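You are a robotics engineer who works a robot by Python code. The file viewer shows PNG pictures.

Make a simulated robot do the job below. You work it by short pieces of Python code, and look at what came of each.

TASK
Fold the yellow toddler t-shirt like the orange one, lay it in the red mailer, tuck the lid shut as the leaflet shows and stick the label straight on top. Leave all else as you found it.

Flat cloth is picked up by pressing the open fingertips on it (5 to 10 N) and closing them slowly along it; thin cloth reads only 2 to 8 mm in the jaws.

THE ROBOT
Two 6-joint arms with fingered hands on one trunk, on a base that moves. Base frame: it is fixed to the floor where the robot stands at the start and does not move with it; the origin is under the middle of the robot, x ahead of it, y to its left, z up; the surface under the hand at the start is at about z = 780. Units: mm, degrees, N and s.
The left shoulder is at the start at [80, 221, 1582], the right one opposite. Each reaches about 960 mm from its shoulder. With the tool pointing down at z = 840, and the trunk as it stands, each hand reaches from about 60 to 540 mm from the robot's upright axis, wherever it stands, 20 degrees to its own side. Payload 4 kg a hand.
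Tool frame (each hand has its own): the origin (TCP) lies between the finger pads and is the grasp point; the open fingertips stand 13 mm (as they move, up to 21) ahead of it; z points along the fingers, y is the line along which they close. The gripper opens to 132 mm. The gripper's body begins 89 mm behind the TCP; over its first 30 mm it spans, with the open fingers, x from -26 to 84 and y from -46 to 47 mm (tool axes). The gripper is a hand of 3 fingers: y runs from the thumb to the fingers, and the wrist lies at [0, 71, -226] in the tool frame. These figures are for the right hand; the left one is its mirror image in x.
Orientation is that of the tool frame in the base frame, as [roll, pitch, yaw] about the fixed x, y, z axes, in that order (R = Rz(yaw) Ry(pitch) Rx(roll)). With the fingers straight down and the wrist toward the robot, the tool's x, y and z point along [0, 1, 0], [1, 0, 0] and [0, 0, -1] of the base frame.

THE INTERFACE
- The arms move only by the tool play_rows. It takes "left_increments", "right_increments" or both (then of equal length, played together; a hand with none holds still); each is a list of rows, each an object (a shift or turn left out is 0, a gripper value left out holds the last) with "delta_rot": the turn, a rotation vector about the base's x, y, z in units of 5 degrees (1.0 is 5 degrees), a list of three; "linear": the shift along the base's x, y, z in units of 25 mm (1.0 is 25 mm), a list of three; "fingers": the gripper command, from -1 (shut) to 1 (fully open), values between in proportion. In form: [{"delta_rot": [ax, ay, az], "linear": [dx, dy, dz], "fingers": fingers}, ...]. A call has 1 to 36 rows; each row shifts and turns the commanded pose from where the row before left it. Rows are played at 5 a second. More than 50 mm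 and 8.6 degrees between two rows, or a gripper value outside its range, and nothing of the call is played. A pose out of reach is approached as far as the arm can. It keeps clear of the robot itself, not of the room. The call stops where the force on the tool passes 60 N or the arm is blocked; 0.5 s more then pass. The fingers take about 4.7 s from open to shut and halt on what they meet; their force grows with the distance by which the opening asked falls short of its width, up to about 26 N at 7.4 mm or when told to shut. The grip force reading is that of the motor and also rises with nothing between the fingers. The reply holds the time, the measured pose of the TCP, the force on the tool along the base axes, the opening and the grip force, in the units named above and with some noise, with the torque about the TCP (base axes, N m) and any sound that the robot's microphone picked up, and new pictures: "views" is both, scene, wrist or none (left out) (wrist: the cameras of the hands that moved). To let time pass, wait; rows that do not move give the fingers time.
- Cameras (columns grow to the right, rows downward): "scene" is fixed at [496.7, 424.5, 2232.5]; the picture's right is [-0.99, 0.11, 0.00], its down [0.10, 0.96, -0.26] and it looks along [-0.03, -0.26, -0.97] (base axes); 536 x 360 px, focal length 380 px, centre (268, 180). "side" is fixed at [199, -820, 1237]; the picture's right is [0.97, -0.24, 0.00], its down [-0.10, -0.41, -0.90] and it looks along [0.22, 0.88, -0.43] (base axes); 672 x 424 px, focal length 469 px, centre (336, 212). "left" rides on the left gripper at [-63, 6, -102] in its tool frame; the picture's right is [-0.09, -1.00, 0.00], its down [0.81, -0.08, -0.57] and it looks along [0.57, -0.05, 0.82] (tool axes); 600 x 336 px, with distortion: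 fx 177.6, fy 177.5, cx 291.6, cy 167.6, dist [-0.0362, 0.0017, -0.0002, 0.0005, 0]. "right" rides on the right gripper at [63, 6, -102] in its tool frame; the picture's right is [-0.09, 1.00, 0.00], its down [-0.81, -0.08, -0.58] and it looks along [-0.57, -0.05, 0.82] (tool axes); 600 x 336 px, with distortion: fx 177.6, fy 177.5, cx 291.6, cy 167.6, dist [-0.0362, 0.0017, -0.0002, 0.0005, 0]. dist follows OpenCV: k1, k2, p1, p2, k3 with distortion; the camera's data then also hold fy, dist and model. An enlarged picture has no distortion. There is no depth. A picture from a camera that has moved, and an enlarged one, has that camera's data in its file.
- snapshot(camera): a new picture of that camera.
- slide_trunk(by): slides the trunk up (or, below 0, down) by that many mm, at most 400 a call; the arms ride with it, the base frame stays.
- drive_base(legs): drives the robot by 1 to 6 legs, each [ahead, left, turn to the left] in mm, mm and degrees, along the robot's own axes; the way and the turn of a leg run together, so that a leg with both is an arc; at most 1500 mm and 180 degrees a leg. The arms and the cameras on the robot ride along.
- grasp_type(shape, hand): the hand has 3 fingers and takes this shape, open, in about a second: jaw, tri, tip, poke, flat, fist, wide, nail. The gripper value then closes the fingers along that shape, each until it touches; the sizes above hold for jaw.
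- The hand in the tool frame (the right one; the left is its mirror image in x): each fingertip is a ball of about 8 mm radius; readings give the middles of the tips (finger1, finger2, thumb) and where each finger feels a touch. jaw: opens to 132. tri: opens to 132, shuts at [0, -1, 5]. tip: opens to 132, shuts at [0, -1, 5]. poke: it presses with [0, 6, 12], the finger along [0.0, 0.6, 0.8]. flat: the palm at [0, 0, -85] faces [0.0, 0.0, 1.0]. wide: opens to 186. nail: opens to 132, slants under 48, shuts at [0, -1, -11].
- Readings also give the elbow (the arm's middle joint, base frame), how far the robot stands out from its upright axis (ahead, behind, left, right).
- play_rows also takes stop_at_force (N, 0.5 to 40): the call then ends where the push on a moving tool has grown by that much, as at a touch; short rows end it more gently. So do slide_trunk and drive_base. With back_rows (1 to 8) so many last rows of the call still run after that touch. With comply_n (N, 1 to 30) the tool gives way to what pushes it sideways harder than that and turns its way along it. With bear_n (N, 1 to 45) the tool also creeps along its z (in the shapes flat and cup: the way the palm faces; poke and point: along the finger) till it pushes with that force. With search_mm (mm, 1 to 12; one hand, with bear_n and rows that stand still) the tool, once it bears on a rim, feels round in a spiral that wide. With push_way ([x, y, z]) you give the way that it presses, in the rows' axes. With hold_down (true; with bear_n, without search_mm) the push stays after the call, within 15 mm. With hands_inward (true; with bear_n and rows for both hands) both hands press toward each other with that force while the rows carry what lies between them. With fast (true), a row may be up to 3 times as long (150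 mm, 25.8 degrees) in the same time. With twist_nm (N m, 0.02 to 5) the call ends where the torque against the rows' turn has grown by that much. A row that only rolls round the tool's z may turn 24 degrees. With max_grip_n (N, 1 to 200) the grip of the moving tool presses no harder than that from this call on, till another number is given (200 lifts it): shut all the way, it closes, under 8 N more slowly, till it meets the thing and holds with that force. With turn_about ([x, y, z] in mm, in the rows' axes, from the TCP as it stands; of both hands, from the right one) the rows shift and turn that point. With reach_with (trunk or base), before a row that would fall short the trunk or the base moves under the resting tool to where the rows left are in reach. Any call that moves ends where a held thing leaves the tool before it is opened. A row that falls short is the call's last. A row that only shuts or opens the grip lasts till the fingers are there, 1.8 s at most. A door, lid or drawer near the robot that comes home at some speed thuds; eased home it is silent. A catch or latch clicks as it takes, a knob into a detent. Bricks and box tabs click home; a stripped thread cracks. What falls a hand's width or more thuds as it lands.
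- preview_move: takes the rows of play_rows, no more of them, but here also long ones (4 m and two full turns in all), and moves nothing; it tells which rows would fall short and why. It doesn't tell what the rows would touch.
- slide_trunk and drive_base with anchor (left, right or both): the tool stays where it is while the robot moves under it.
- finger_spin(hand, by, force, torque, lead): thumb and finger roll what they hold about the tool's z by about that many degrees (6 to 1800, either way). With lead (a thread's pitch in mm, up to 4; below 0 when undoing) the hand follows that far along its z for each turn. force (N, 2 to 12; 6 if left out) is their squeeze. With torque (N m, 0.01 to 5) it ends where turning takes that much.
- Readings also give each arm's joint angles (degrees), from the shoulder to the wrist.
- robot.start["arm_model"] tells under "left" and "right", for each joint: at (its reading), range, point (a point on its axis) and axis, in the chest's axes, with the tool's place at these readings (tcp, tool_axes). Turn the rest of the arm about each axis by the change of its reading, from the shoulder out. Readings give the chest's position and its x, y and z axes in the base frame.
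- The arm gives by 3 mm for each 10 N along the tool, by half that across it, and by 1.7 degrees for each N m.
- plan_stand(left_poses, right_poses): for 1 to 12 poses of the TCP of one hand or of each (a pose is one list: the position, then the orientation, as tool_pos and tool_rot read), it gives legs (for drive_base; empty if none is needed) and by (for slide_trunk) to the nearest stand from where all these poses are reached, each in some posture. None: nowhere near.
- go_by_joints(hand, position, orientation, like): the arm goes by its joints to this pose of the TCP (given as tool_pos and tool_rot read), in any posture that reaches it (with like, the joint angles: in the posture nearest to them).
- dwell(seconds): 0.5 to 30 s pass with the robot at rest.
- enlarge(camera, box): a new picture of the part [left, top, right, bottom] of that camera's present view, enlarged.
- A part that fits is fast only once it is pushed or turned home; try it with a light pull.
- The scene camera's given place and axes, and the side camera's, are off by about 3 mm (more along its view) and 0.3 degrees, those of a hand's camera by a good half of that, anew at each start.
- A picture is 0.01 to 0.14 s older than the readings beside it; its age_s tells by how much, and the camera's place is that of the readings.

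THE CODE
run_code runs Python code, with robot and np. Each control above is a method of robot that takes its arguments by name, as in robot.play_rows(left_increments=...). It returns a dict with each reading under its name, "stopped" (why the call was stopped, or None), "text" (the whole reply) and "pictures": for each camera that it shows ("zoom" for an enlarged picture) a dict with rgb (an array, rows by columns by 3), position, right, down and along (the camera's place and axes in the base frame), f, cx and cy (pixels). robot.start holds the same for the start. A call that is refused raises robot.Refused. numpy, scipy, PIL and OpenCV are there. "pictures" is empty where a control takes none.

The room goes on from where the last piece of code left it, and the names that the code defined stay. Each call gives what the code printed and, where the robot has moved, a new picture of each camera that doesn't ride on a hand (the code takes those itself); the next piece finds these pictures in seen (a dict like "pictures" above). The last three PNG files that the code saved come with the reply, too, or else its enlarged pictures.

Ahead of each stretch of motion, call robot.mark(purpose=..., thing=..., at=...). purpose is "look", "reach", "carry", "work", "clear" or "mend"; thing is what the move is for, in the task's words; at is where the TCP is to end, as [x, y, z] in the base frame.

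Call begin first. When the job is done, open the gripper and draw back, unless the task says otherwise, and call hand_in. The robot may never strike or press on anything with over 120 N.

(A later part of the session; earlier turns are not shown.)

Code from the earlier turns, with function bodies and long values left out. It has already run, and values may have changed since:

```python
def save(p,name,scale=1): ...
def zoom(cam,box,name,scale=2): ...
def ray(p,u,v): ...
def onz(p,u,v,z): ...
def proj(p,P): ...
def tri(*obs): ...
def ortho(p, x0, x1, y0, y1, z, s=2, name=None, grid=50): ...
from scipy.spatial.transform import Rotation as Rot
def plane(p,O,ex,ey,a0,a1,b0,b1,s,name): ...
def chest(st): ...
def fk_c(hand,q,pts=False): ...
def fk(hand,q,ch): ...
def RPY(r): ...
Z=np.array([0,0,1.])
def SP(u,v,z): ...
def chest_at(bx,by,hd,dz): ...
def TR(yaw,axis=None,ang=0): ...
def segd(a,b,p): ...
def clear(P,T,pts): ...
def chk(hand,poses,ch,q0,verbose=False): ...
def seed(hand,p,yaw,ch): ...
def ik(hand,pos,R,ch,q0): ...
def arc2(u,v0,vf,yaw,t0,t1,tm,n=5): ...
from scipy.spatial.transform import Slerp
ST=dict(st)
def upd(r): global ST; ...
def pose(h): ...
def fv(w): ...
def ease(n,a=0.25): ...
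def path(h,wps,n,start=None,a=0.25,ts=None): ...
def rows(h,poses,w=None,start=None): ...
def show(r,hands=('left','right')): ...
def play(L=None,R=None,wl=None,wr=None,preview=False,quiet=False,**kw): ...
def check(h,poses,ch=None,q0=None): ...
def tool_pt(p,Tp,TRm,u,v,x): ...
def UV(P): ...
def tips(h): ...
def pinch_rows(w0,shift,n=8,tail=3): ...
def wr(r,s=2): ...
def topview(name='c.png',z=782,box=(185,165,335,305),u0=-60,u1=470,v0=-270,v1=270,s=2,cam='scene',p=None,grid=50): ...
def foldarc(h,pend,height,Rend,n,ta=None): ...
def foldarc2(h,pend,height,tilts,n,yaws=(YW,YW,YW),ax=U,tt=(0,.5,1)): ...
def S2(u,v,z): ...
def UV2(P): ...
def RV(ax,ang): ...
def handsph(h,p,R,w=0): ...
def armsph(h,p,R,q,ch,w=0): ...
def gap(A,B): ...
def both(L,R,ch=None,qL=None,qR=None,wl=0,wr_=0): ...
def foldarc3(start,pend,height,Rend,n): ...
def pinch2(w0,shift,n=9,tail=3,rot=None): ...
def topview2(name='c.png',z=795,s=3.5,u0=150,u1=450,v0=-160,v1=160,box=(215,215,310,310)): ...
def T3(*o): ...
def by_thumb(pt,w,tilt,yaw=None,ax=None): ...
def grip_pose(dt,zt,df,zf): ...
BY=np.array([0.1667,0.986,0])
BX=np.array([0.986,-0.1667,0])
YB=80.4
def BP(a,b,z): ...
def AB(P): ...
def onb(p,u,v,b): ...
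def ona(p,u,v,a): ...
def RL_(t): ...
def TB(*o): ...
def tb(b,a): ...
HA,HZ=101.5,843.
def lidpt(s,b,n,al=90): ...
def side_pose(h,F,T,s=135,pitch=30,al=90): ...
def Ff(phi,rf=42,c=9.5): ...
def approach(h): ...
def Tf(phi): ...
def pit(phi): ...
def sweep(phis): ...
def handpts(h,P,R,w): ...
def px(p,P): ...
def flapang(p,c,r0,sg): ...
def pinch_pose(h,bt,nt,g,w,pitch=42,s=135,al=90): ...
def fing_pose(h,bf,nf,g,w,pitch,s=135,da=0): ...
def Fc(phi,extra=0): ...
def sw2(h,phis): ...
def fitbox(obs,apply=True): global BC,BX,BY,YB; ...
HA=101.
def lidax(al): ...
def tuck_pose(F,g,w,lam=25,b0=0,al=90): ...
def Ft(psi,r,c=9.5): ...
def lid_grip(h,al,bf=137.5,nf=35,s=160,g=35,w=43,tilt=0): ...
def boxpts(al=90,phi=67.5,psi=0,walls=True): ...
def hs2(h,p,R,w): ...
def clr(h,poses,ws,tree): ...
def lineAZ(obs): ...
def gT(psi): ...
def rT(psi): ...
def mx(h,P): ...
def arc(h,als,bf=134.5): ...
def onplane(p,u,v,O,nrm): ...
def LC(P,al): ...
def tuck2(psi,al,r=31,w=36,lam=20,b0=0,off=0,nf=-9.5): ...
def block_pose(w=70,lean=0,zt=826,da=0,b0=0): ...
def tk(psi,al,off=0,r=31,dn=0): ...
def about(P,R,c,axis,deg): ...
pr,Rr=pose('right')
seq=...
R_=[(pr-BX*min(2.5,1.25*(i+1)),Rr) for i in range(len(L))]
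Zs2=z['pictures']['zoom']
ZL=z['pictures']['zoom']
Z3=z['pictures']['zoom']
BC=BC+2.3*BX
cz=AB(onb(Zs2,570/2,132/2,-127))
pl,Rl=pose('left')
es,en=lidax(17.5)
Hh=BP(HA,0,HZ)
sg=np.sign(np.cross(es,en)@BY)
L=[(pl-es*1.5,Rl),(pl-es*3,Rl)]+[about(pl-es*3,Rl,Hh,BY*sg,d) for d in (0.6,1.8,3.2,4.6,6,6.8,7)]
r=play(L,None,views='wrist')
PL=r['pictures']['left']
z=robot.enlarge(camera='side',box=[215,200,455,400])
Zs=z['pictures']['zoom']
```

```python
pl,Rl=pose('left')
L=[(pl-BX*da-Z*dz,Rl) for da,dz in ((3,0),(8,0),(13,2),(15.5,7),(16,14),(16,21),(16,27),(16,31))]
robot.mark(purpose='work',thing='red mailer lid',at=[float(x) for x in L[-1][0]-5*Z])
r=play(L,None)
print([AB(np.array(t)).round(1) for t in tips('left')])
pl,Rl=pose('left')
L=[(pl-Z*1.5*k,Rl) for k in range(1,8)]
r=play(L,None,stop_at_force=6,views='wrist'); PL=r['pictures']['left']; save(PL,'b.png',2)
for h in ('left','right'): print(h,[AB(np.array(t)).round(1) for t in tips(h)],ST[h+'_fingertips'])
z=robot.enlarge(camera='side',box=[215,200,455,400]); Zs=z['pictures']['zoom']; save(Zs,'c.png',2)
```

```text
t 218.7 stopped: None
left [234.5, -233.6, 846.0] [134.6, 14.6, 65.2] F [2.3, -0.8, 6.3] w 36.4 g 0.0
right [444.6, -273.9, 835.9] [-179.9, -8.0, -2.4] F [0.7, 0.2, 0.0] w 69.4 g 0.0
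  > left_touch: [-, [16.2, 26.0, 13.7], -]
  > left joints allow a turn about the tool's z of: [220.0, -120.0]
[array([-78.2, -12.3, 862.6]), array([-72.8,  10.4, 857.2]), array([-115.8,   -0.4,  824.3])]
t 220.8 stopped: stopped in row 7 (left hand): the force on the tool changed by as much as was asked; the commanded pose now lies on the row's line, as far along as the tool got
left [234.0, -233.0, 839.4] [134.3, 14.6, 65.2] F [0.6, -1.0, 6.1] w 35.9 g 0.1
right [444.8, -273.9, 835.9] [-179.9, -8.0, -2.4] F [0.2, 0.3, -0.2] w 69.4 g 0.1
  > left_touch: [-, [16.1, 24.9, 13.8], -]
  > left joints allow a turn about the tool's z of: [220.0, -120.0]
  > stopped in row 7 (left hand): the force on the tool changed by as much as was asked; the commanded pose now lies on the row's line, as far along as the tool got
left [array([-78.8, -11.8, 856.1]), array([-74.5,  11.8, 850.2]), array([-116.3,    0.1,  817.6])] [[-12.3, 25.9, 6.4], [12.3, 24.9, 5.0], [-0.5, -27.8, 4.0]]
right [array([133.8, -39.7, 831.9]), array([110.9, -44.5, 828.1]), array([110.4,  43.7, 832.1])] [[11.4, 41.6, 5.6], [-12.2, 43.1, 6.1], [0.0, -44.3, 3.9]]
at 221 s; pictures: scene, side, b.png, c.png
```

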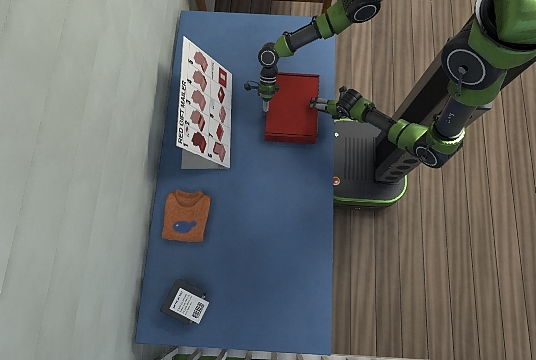

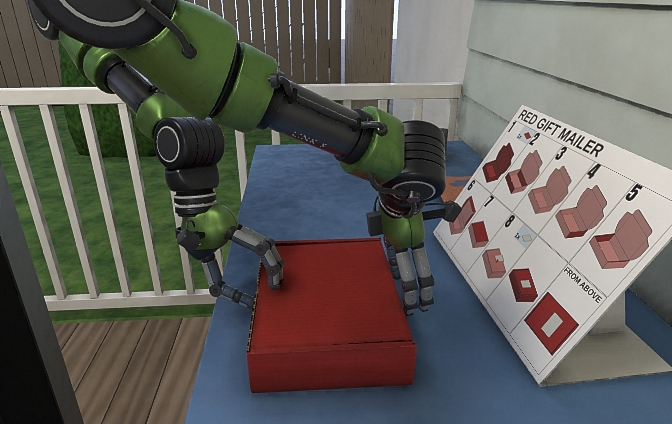

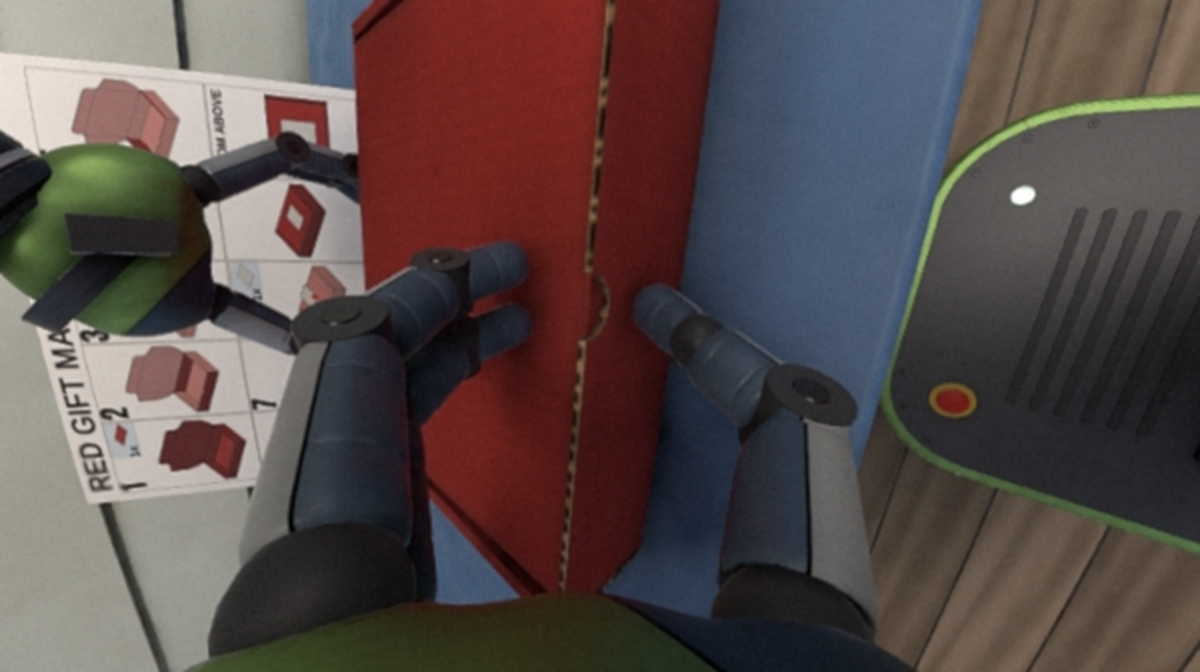

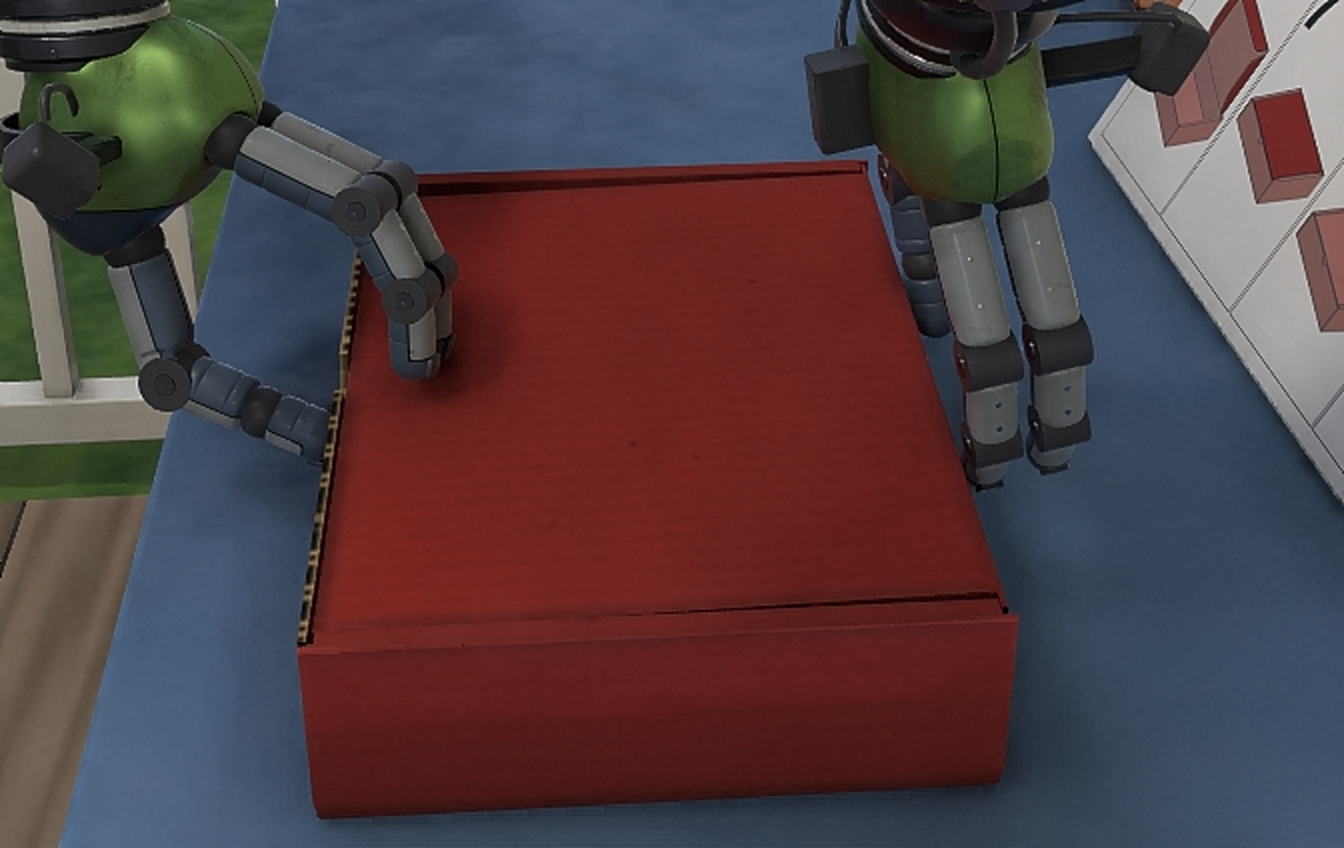

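```python
z=robot.enlarge(camera='side',box=[390,118,460,168]); ZS=z['pictures']['zoom']; save(ZS,'a.png',2)
z=robot.enlarge(camera='scene',box=[150,268,225,336]); ZC=z['pictures']['zoom']; save(ZC,'b.png',2)
z=robot.enlarge(camera='side',box=[440,190,610,370]); save(z['pictures']['zoom'],'c.png',2)
```

```text
at 221 s; pictures: a.png, b.png, c.png
```

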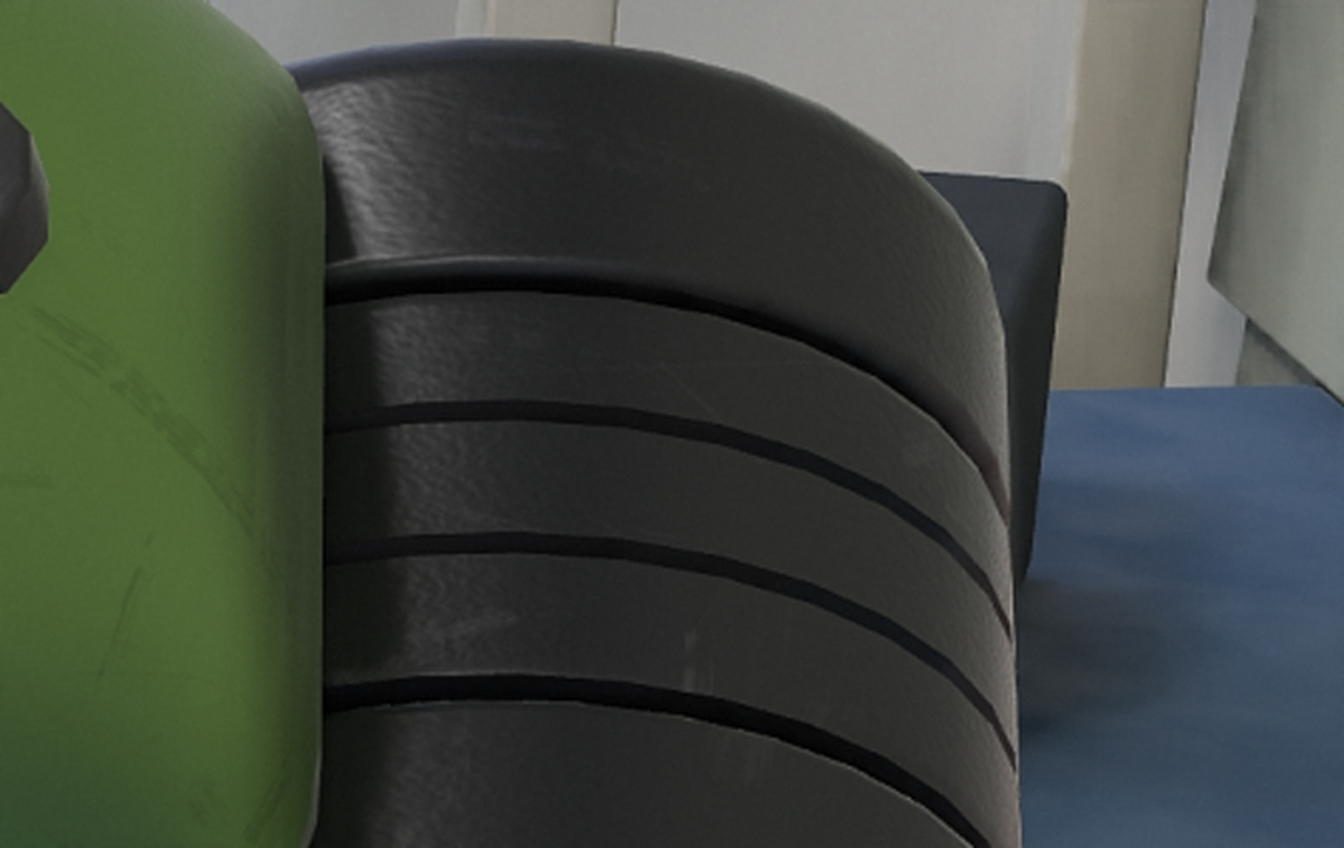

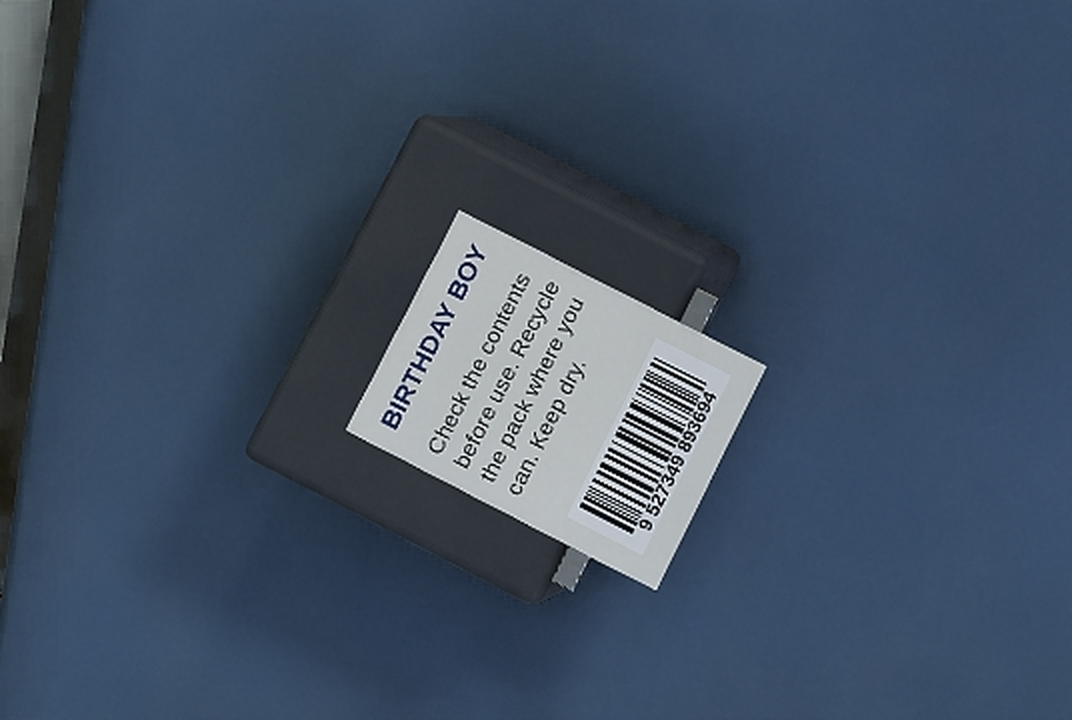

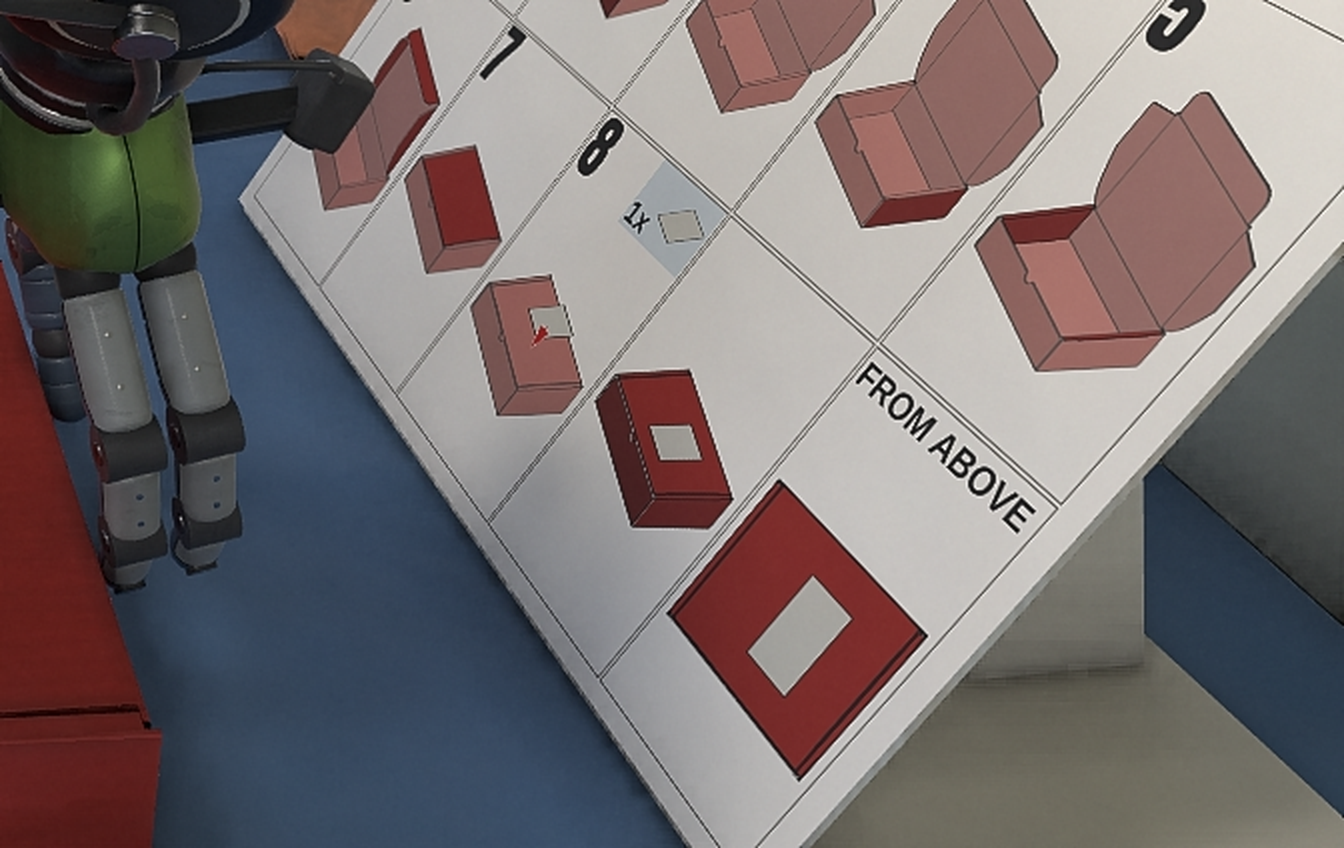

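```python
cs=[(767,366),(657,590),(346,430),(459,210)]
for zz in (880,895,910):
    C=np.array([onz(ZC,u/2,v/2,zz) for u,v in cs]); print(zz,C[:,:2].round(1).tolist(),np.linalg.norm(np.roll(C,-1,0)-C,axis=1).round(1))
def lab_R(az,pitch=0,rel=0):
    """label axis azimuth az, pitched down; tool turned by rel about the label's normal"""
    a=np.radians(az); p=np.radians(pitch); hz=np.array([np.cos(a),np.sin(a),0]); ax=hz*np.cos(p)-Z*np.sin(p); y=hz*np.sin(p)+Z*np.cos(p)
    z=Rot.from_rotvec(np.radians(rel)*y).apply(ax); return np.stack([np.cross(y,z),y,z],1)
bx,by,hd=ST['robot x, y, heading']; hl=np.array([-np.sin(np.radians(hd)),np.cos(np.radians(hd))])
PK=np.array([724,494,895.])
for rel in (0,15):
  for sh in (0,150,300,450):
    for dz in (0,-150,-300,-450):
        ch=chest_at(bx+hl[0]*sh,by+hl[1]*sh,hd,dz); R=lab_R(-31,0,rel)
        q,e=ik('left',PK,R,ch,[20,20,0,50,60,-60,-60])
        q2,e2=ik('left',BP(-45,-19,890),lab_R(YB-90,27,rel),ch,[-40,-10,0,100,-15,-70,40])
        print(rel,sh,dz,q.round(),round(e),'| place',q2.round(),round(e2))
```

```text
880 [[701.4, 467.8], [740.4, 531.4], [836.2, 473.0], [797.3, 409.2]] [ 74.6 112.2  74.7 112.3]
895 [[699.1, 467.3], [737.7, 530.3], [832.5, 472.5], [793.9, 409.4]] [ 73.8 111.   73.9 111.1]
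910 [[696.9, 466.8], [735.0, 529.1], [828.7, 471.9], [790.6, 409.6]] [ 73.  109.8  73.1 109.8]
0 0 0 [ 56.  45.   0.  12.  48. -42. -96.] 216 | place [-62. -10.   0.  80. -23. -61.  71.] 0
0 0 -150 [ 57.  52.   0.  12.  50. -52. -95.] 142 | place [-62. -15.   0. 111. -20. -84.  62.] 0
0 0 -300 [ 58.  61.   0.  12.  50. -63. -91.] 85 | place [ -62.  -10.    0.  132.  -21. -109.   52.] 0
0 0 -450 [ 59.  72.   0.  12.  49. -73. -86.] 48 | place [ -61.   -6.    0.  145.  -26. -115.   43.] 67
0 150 0 [  50.   40.    0.   12.   56.  -42. -102.] 139 | place [-71.  13.   0.  54. -25. -62.  83.] 0
0 150 -150 [  52.   48.    0.   12.   56.  -53. -101.] 57 | place [-71.   6.   0.  89. -22. -88.  71.] 0
0 150 -300 [ 53.  49.   0.  30.  51. -70. -88.] 0 | place [ -71.   10.    0.  109.  -23. -110.   62.] 0
0 150 -450 [ 53.  47.   0.  60.  47. -88. -67.] 0 | place [ -71.   16.    0.  120.  -30. -115.   53.] 64
0 300 0 [  41.   35.    0.   12.   67.  -39. -109.] 76 | place [-75.  41.   0.  12. -27. -47.  91.] 43
0 300 -150 [ 43.  31.   0.  37.  56. -56. -91.] 0 | place [-76.  32.   0.  52. -23. -79.  80.] 0
0 300 -300 [ 43.  23.   0.  75.  45. -76. -66.] 0 | place [ -76.   31.    0.   77.  -23. -102.   70.] 0
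0 300 -450 [ 43.  29.   0.  92.  43. -92. -50.] 0 | place [ -76.   40.    0.   86.  -27. -115.   63.] 23
0 450 0 [  27.   30.    0.   12.   82.  -32. -116.] 31 | place [-77.  46.   0.  12. -20. -46.  83.] 140
0 450 -150 [ 28.  11.   0.  67.  48. -51. -71.] 0 | place [-78.  56.   0.  12. -22. -59.  85.] 69
0 450 -300 [ 28.   9.   0.  95.  38. -71. -50.] 0 | place [-79.  66.   0.  12. -23. -73.  83.] 20
0 450 -450 [ 28.  17.   0. 111.  35. -90. -36.] 0 | place [-79.  71.   0.  28. -22. -93.  77.] 0
15 0 0 [ 54.  43.   0.  12.  51. -34. -88.] 187 | place [-65.  -1.   0.  71. -26. -73.  86.] 0
15 0 -150 [ 56.  51.   0.  12.  52. -43. -88.] 107 | place [-65.  -7.   0. 103. -25. -97.  75.] 0
15 0 -300 [ 57.  60.   0.  12.  51. -54. -84.] 45 | place [ -65.   -4.    0.  123.  -29. -115.   63.] 17
15 0 -450 [ 58.  71.   0.  12.  49. -65. -78.] 4 | place [ -64.   -3.    0.  136.  -36. -115.   51.] 98
15 150 0 [ 48.  38.   0.  12.  62. -32. -97.] 112 | place [-73.  28.   0.  29. -27. -65.  98.] 0
15 150 -150 [ 50.  46.   0.  12.  62. -43. -96.] 23 | place [-73.  15.   0.  77. -24. -96.  83.] 0
15 150 -300 [ 50.  34.   0.  57.  44. -66. -65.] 0 | place [ -73.   17.    0.   97.  -28. -115.   73.] 13
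15 150 -450 [ 50.  37.   0.  77.  40. -83. -49.] 0 | place [ -73.   20.    0.  107.  -37. -115.   63.] 94
15 300 0 [  37.   32.    0.   12.   79.  -28. -108.] 52 | place [-76.  43.   0.  12. -24. -57.  97.] 79
15 300 -150 [ 39.  19.   0.  56.  48. -46. -70.] 0 | place [-77.  53.   0.  12. -25. -73.  98.] 7
15 300 -300 [ 39.  15.   0.  86.  36. -66. -48.] 0 | place [ -77.   42.    0.   58.  -25. -106.   83.] 0
15 300 -450 [ 39.  22.   0. 103.  32. -85. -35.] 0 | place [ -77.   51.    0.   63.  -29. -115.   78.] 39
15 450 0 [  21.   27.    0.   12.  106.  -20. -126.] 14 | place [-78.  48.   0.  12. -19. -54.  91.] 175
15 450 -150 [ 22.   5.   0.  75.  34. -39. -46.] 0 | place [-79.  57.   0.  12. -21. -67.  92.] 110
15 450 -300 [ 22.   4.   0. 102.  24. -61. -30.] 0 | place [-79.  67.   0.  12. -22. -81.  91.] 64
15 450 -450 [ 22.  12.   0. 118.  21. -84. -21.] 0 | place [-79.  78.   0.  12. -23. -93.  88.] 41
at 221 s; pictures: none, as the robot has not moved
```

```python
pl,Rl=pose('left'); pr,Rr=pose('right')
Lp=(np.array([455,120,940.]),lab_R(-31,8))
Rm=Slerp([0,1],Rot.from_matrix(np.array([Rl,Lp[1]])))
n=18
L=path('left',[(pl+30*Z-6*BX,Rm(.03).as_matrix()),(BP(-85,70,925),Rm(.35).as_matrix()),Lp],n,ts=[0,.14,.42,1])
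Rp=(BP(45,-50,950),block_pose(lean=0)[1]); Rp=(Rp[0],np.stack([np.cross(-BY,-Z),-BY,-Z],1))
R_=path('right',[(pr+25*Z+5*BX,Rr),(BP(100,-15,915),Slerp([0,1],Rot.from_matrix(np.array([Rr,Rp[1]])))(.5).as_matrix()),Rp],13,ts=[0,.22,.6,1]); R_+=[R_[-1]]*(n-13)
T3=boxpts(-0.7,90,90)
clr('left',L,36,T3); clr('right',R_,np.interp(np.arange(n),[0,3,12],[70,70,36]),T3); print(mx('left',L),mx('right',R_))
QL,QR=both(L,R_,wl=36,wr_=70)
ch=chest_at(bx,by,hd,-160); both([Lp],[Rp],ch=ch,qL=QL[-1],qR=QR[-1])
play(L,R_,36,36,preview=True);
```

```text
left 5f+tip 8thtip 9thtip 11thtip 19thtip 32thtip 43thtip 48th2 49th2 50th1 57th2 78thtip 108thtip 145thtip 177cam 203cam 222cam 233cam
right -1th2 2th2 6f-tip 13f-tip 23f-tip 37f-tip 50f-tip 61f-tip 71f-tip 80f-tip 87f-tip 91f+tip 93f+tip 93f+tip 93f+tip 93f+tip 93f+tip 93f+tip
(np.float64(3.0), np.float64(46.6)) (np.float64(1.4), np.float64(17.5))
left err 0.0 lidclear 133 min [-45. -33.   0.  72.   5. -60. -91.] max [ 49.  -4.   0. 103.  46. -46.  27.] maxstep 18.0
right err 0.0 lidclear -52 min [-17.   4.   0.  40.  39. -82.  72.] max [-13.  23.   0.  86.  47. -58. 101.] maxstep 5.0
gap (132, 9, 7) 9
left err 0.0 lidclear 196 min [ 49. -11.   0. 106.  39. -81. -71.] max [ 49. -11.   0. 106.  39. -81. -71.] maxstep 0
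right err 0.0 lidclear -11 min [ -13.    7.    0.  110.   40. -103.  117.] max [ -13.    7.    0.  110.   40. -103.  117.] maxstep 0
gap (266, 14, 14) 0
left hand would fall short: row 13, 14, 15, 16, 17, 18 (row 13: the arm would meet the robot's body; short by 37.0 mm and 3.0 degrees; another posture of the arm reaches the last pose; with reach_with the robot looks for a place from which the rows are in reach)
left fingertips at the last pose, as now bent (base frame): [[457.0, 104.0, 964.0], [468.0, 125.0, 963.0], [455.0, 119.0, 912.0]]
right fingertips at the last pose, as now bent (base frame): [[370.0, -353.0, 945.0], [346.0, -350.0, 944.0], [374.0, -267.0, 946.0]]
at 221 s; pictures: scene, side
```

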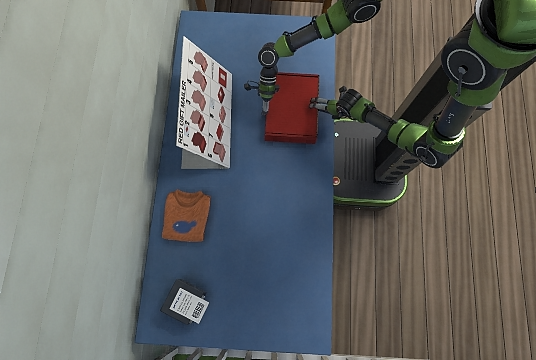

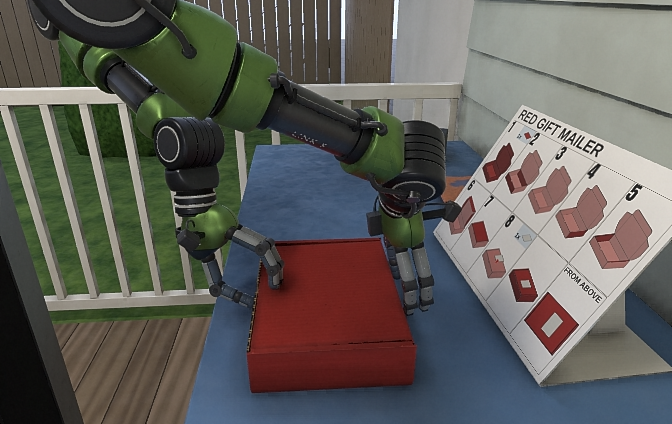

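```python
Lp=(np.array([535,115,940.]),lab_R(-28,8))
Rm=Slerp([0,1],Rot.from_matrix(np.array([Rl,Lp[1]])))
n=20
L=path('left',[(pl+32*Z-5*BX,Rm(.02).as_matrix()),(BP(-60,50,935),Rm(.15).as_matrix()),(BP(60,220,950),Rm(.55).as_matrix()),Lp],n,ts=[0,.14,.36,.66,1])
R_=path('right',[(pr+25*Z+5*BX,Rr),(BP(100,-25,915),Slerp([0,1],Rot.from_matrix(np.array([Rr,Rp[1]])))(.5).as_matrix()),(BP(60,-70,950),Rp[1])],13,ts=[0,.22,.6,1]); R_+=[R_[-1]]*(n-13)
clr('left',L,36,T3); print(mx('left',L),mx('right',R_),AB(Lp[0]))
QL,QR=both(L,R_,wl=36,wr_=70); print(QL.round()[::2])
play(L,R_,36,36,preview=True);
```

```text
left 4f+tip 7thtip 8thtip 10thtip 18thtip 35thtip 54th2 63thtip 66thtip 68th2 73th2 91thtip 115thtip 141thtip 168thtip 191cam 207cam 221cam 231cam 236cam
(np.float64(3.2), np.float64(48.4)) (np.float64(1.4), np.float64(17.1)) [134.6 398.5 940. ]
left err 0.0 lidclear 54 min [-45. -26.   0.  62.   9. -65. -83.] max [ 40.   5.   0. 105.  46. -51.  26.] maxstep 12.0
right err 0.0 lidclear -53 min [-17.   6.   0.  40.  39. -83.  72.] max [-10.  23.   0.  84.  47. -58.  98.] maxstep 6.0
gap (92, 9, 7) 8
[[-43. -19.   0.  85.  12. -55.  24.]
 [-44. -20.   0.  89.  11. -57.  25.]
 [-44. -23.   0.  96.  10. -60.  26.]
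 [-34. -25.   0. 104.  10. -65.  17.]
 [-20. -26.   0. 104.  11. -63.   1.]
 [  1. -22.   0. 101.  16. -62. -22.]
 [ 17. -16.   0.  93.  23. -60. -41.]
 [ 27.  -9.   0.  84.  30. -57. -57.]
 [ 35.  -1.   0.  73.  39. -54. -71.]
 [ 39.   4.   0.  64.  45. -52. -80.]]
every row is in reach
left fingertips at the last pose, as now bent (base frame): [[538.0, 100.0, 964.0], [548.0, 121.0, 963.0], [535.0, 114.0, 912.0]]
right fingertips at the last pose, as now bent (base frame): [[381.0, -376.0, 945.0], [357.0, -372.0, 944.0], [385.0, -289.0, 946.0]]
at 221 s; pictures: scene, side
```

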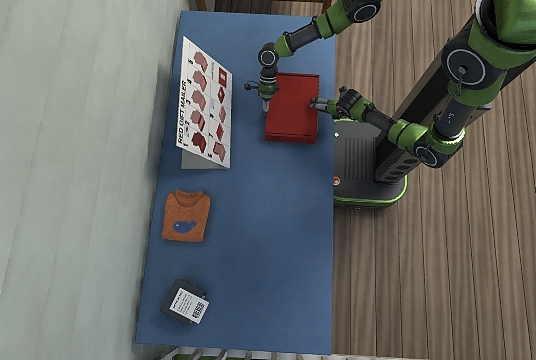

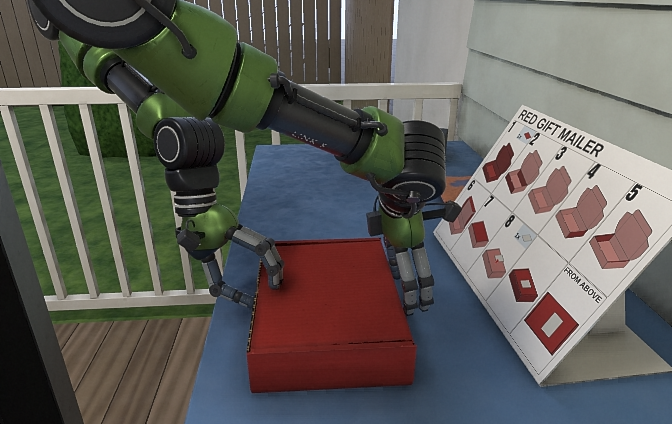

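```python
robot.mark(purpose='reach',thing='label',at=[float(x) for x in Lp[0]])
r=play(L,R_,30,np.interp(np.arange(n),[0,3,12],[70,70,36]),views='wrist'); wr(r); PL=r['pictures']['left']; PR=r['pictures']['right']
z=robot.enlarge(camera='side',box=[215,200,455,400]); Zs=z['pictures']['zoom']; save(Zs,'c.png',2)
```

```text
t 226.0 stopped: None
left [535.2, 114.1, 938.7] [98.2, 0.4, 62.3] F [1.2, -2.2, 5.6] w 29.2 g 0.0
right [377.2, -331.7, 950.1] [-179.9, -0.3, -10.4] F [0.8, 0.3, 0.0] w 36.6 g 0.1
  > left joints allow a turn about the tool's z of: [40.0, -70.0]
  > right joints allow a turn about the tool's z of: [60.0, -60.0]
at 226 s; pictures: scene, side, a.png, b.png, c.png
```

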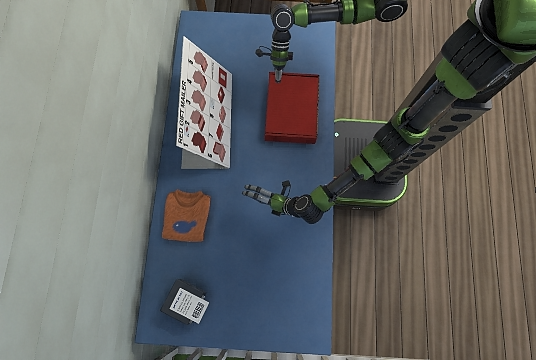

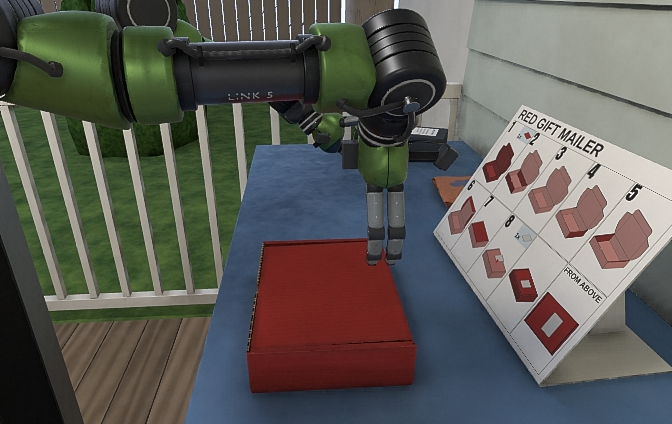

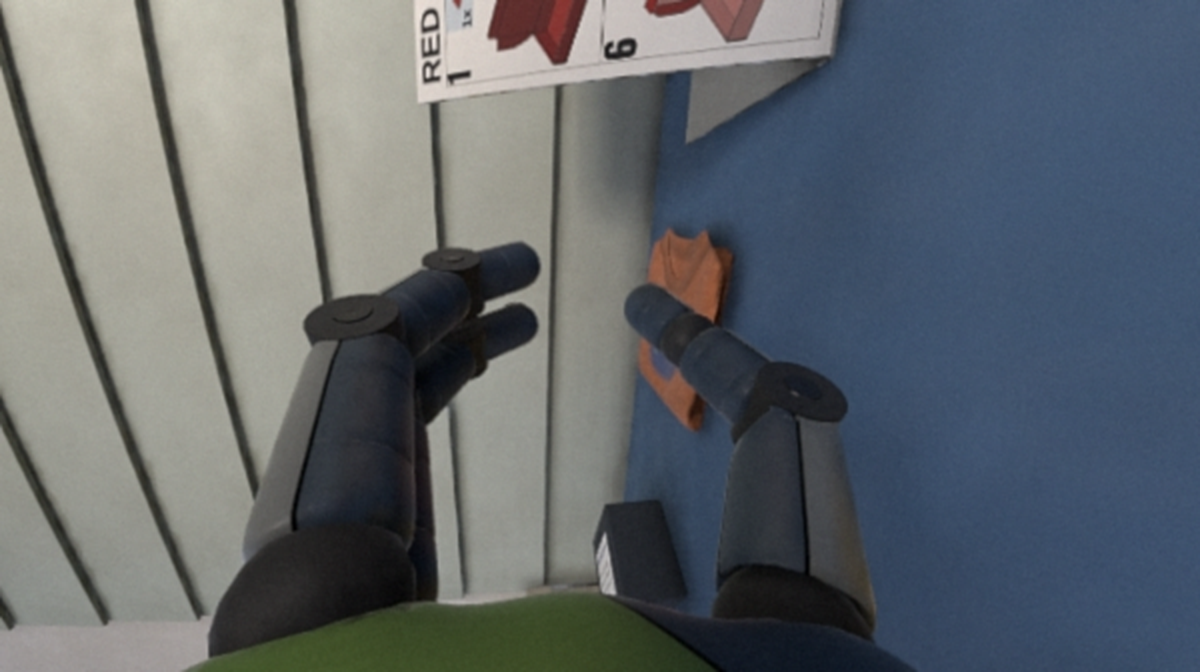

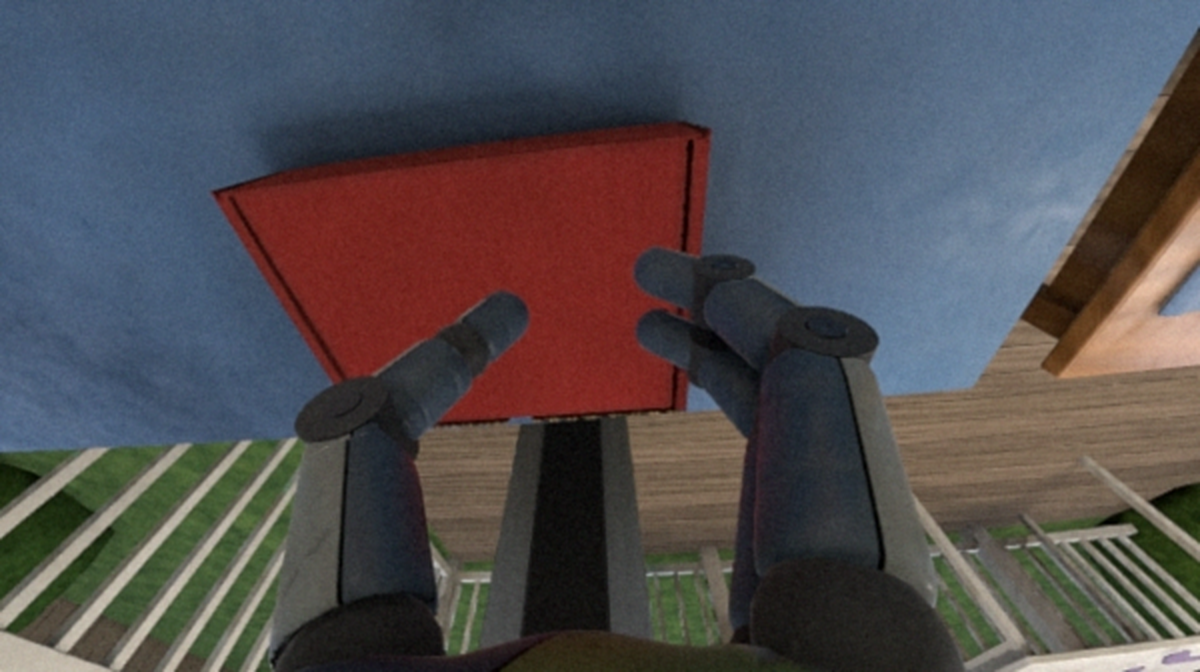

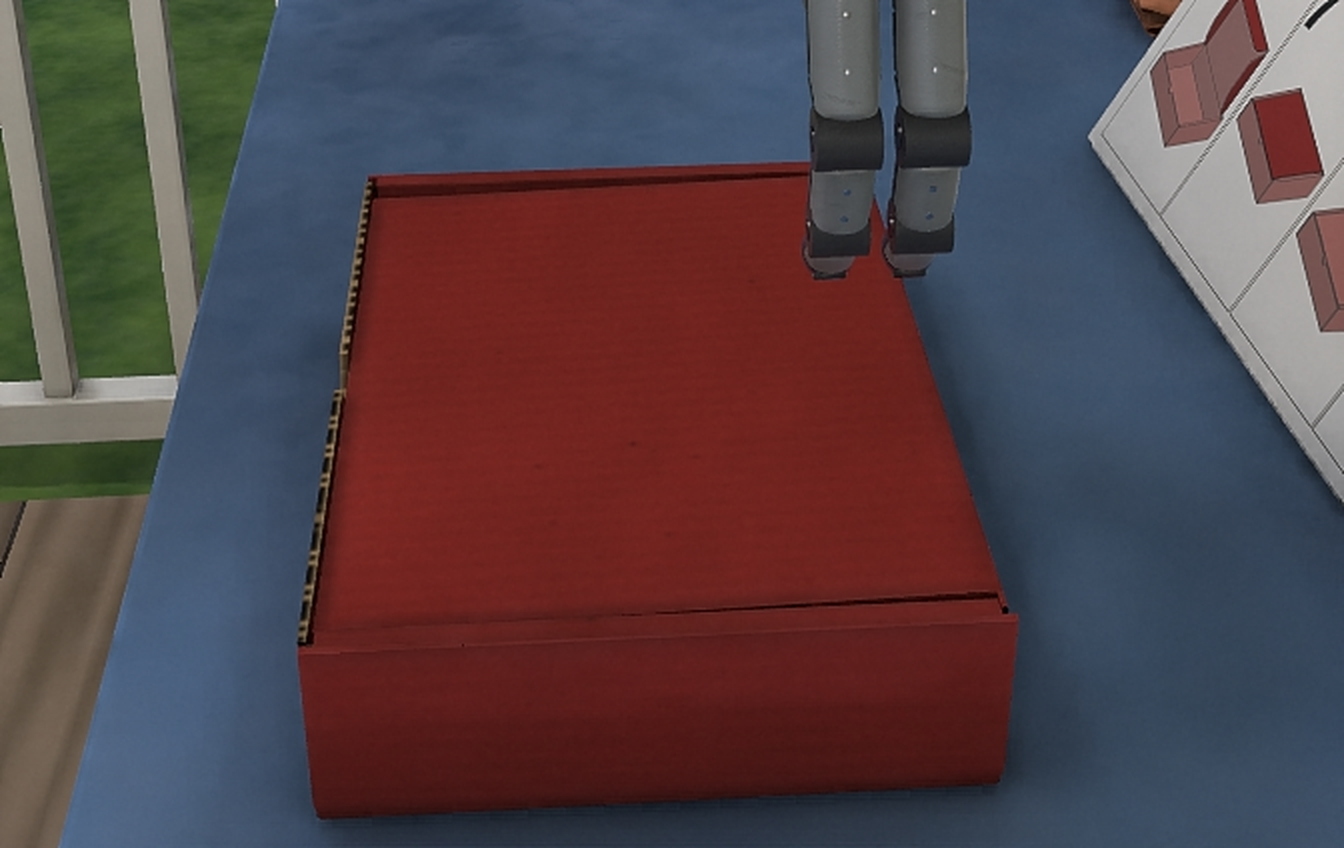

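```python
z=robot.enlarge(camera='side',box=[390,110,460,160]); ZS=z['pictures']['zoom']; save(ZS,'a.png',2)
z=robot.enlarge(camera='scene',box=[150,268,225,336]); ZC=z['pictures']['zoom']
z=robot.enlarge(camera='left',box=[270,235,360,310]); ZL=z['pictures']['zoom']; save(ZL,'b.png',2)
```

```text
at 226 s; pictures: a.png, b.png
```

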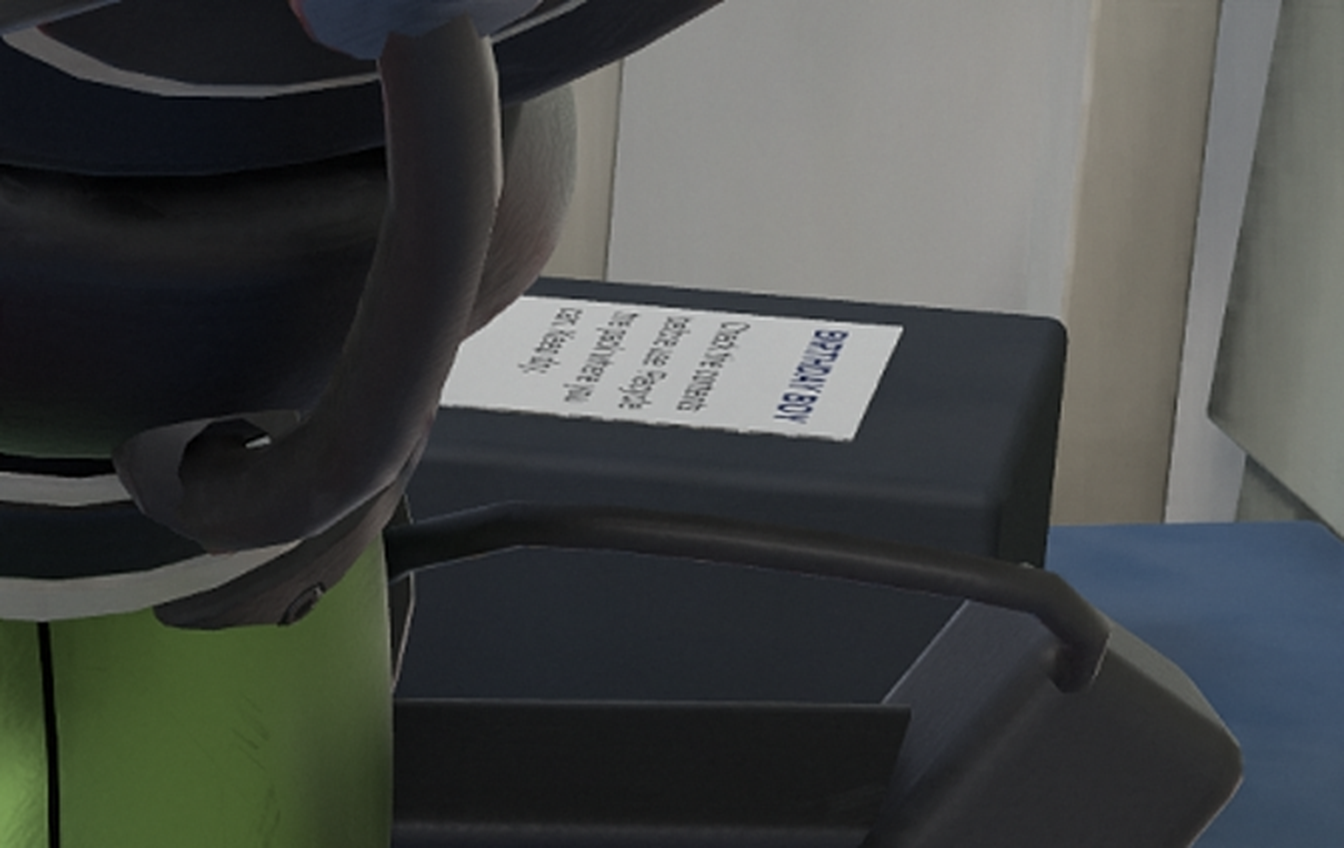

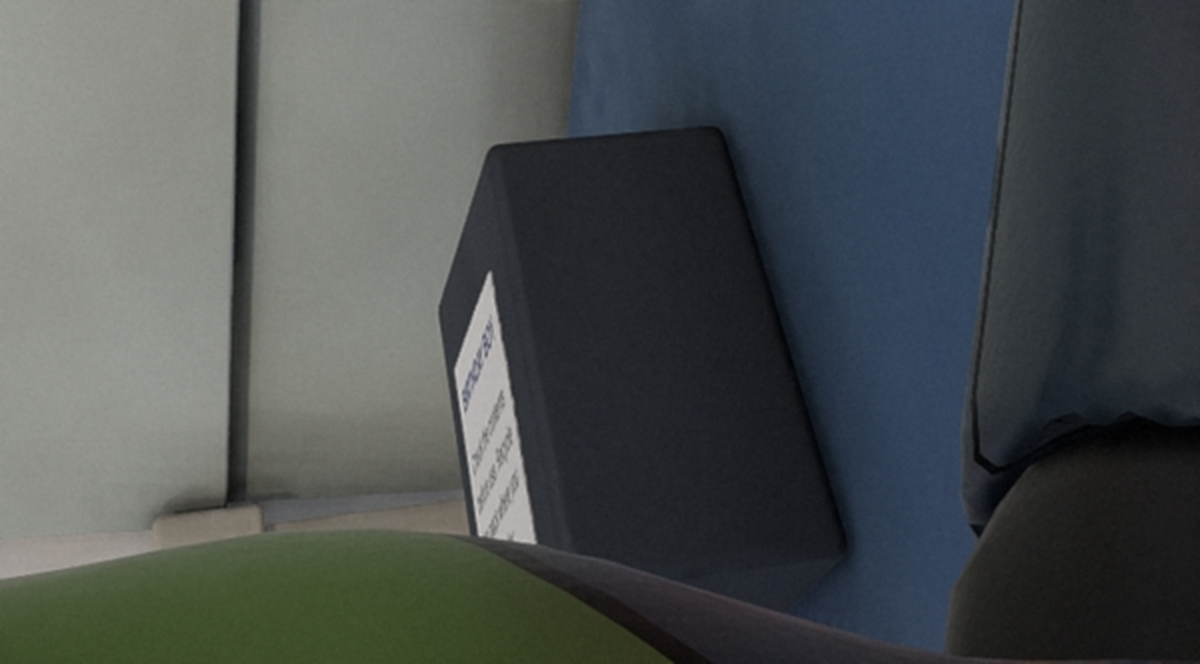

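```python
print(tri((ZC,459/2,210/2),(ZS,853/2,441/2),(ZL,491/2,270/2)),tri((ZC,459/2,210/2),(ZS,853/2,441/2)),tri((ZC,459/2,210/2),(ZL,491/2,270/2)))
print(tri((ZC,346/2,430/2),(ZS,904/2,326/2),(ZL,454/2,368/2)),tri((ZC,346/2,430/2),(ZS,904/2,326/2)),tri((ZC,346/2,430/2),(ZL,454/2,368/2)))
z=robot.enlarge(camera='scene',box=[120,230,536,360]); Zr=z['pictures']['zoom']; save(Zr,'a.png',2)
```

```text
(array([803.4, 407.6, 854.3]), [1.4, 2.9, 3.3]) (array([803.4, 409. , 851.2]), [0.3, 0.3]) (array([803.6, 407.6, 856.7]), [1.8, 1.8])
(array([843.2, 472.3, 854.8]), [1.7, 2.9, 3.6]) (array([843.1, 474.1, 851.6]), [0.2, 0.2]) (array([843.4, 472.3, 857.3]), [2.1, 2.1])
at 226 s; pictures: a.png
```

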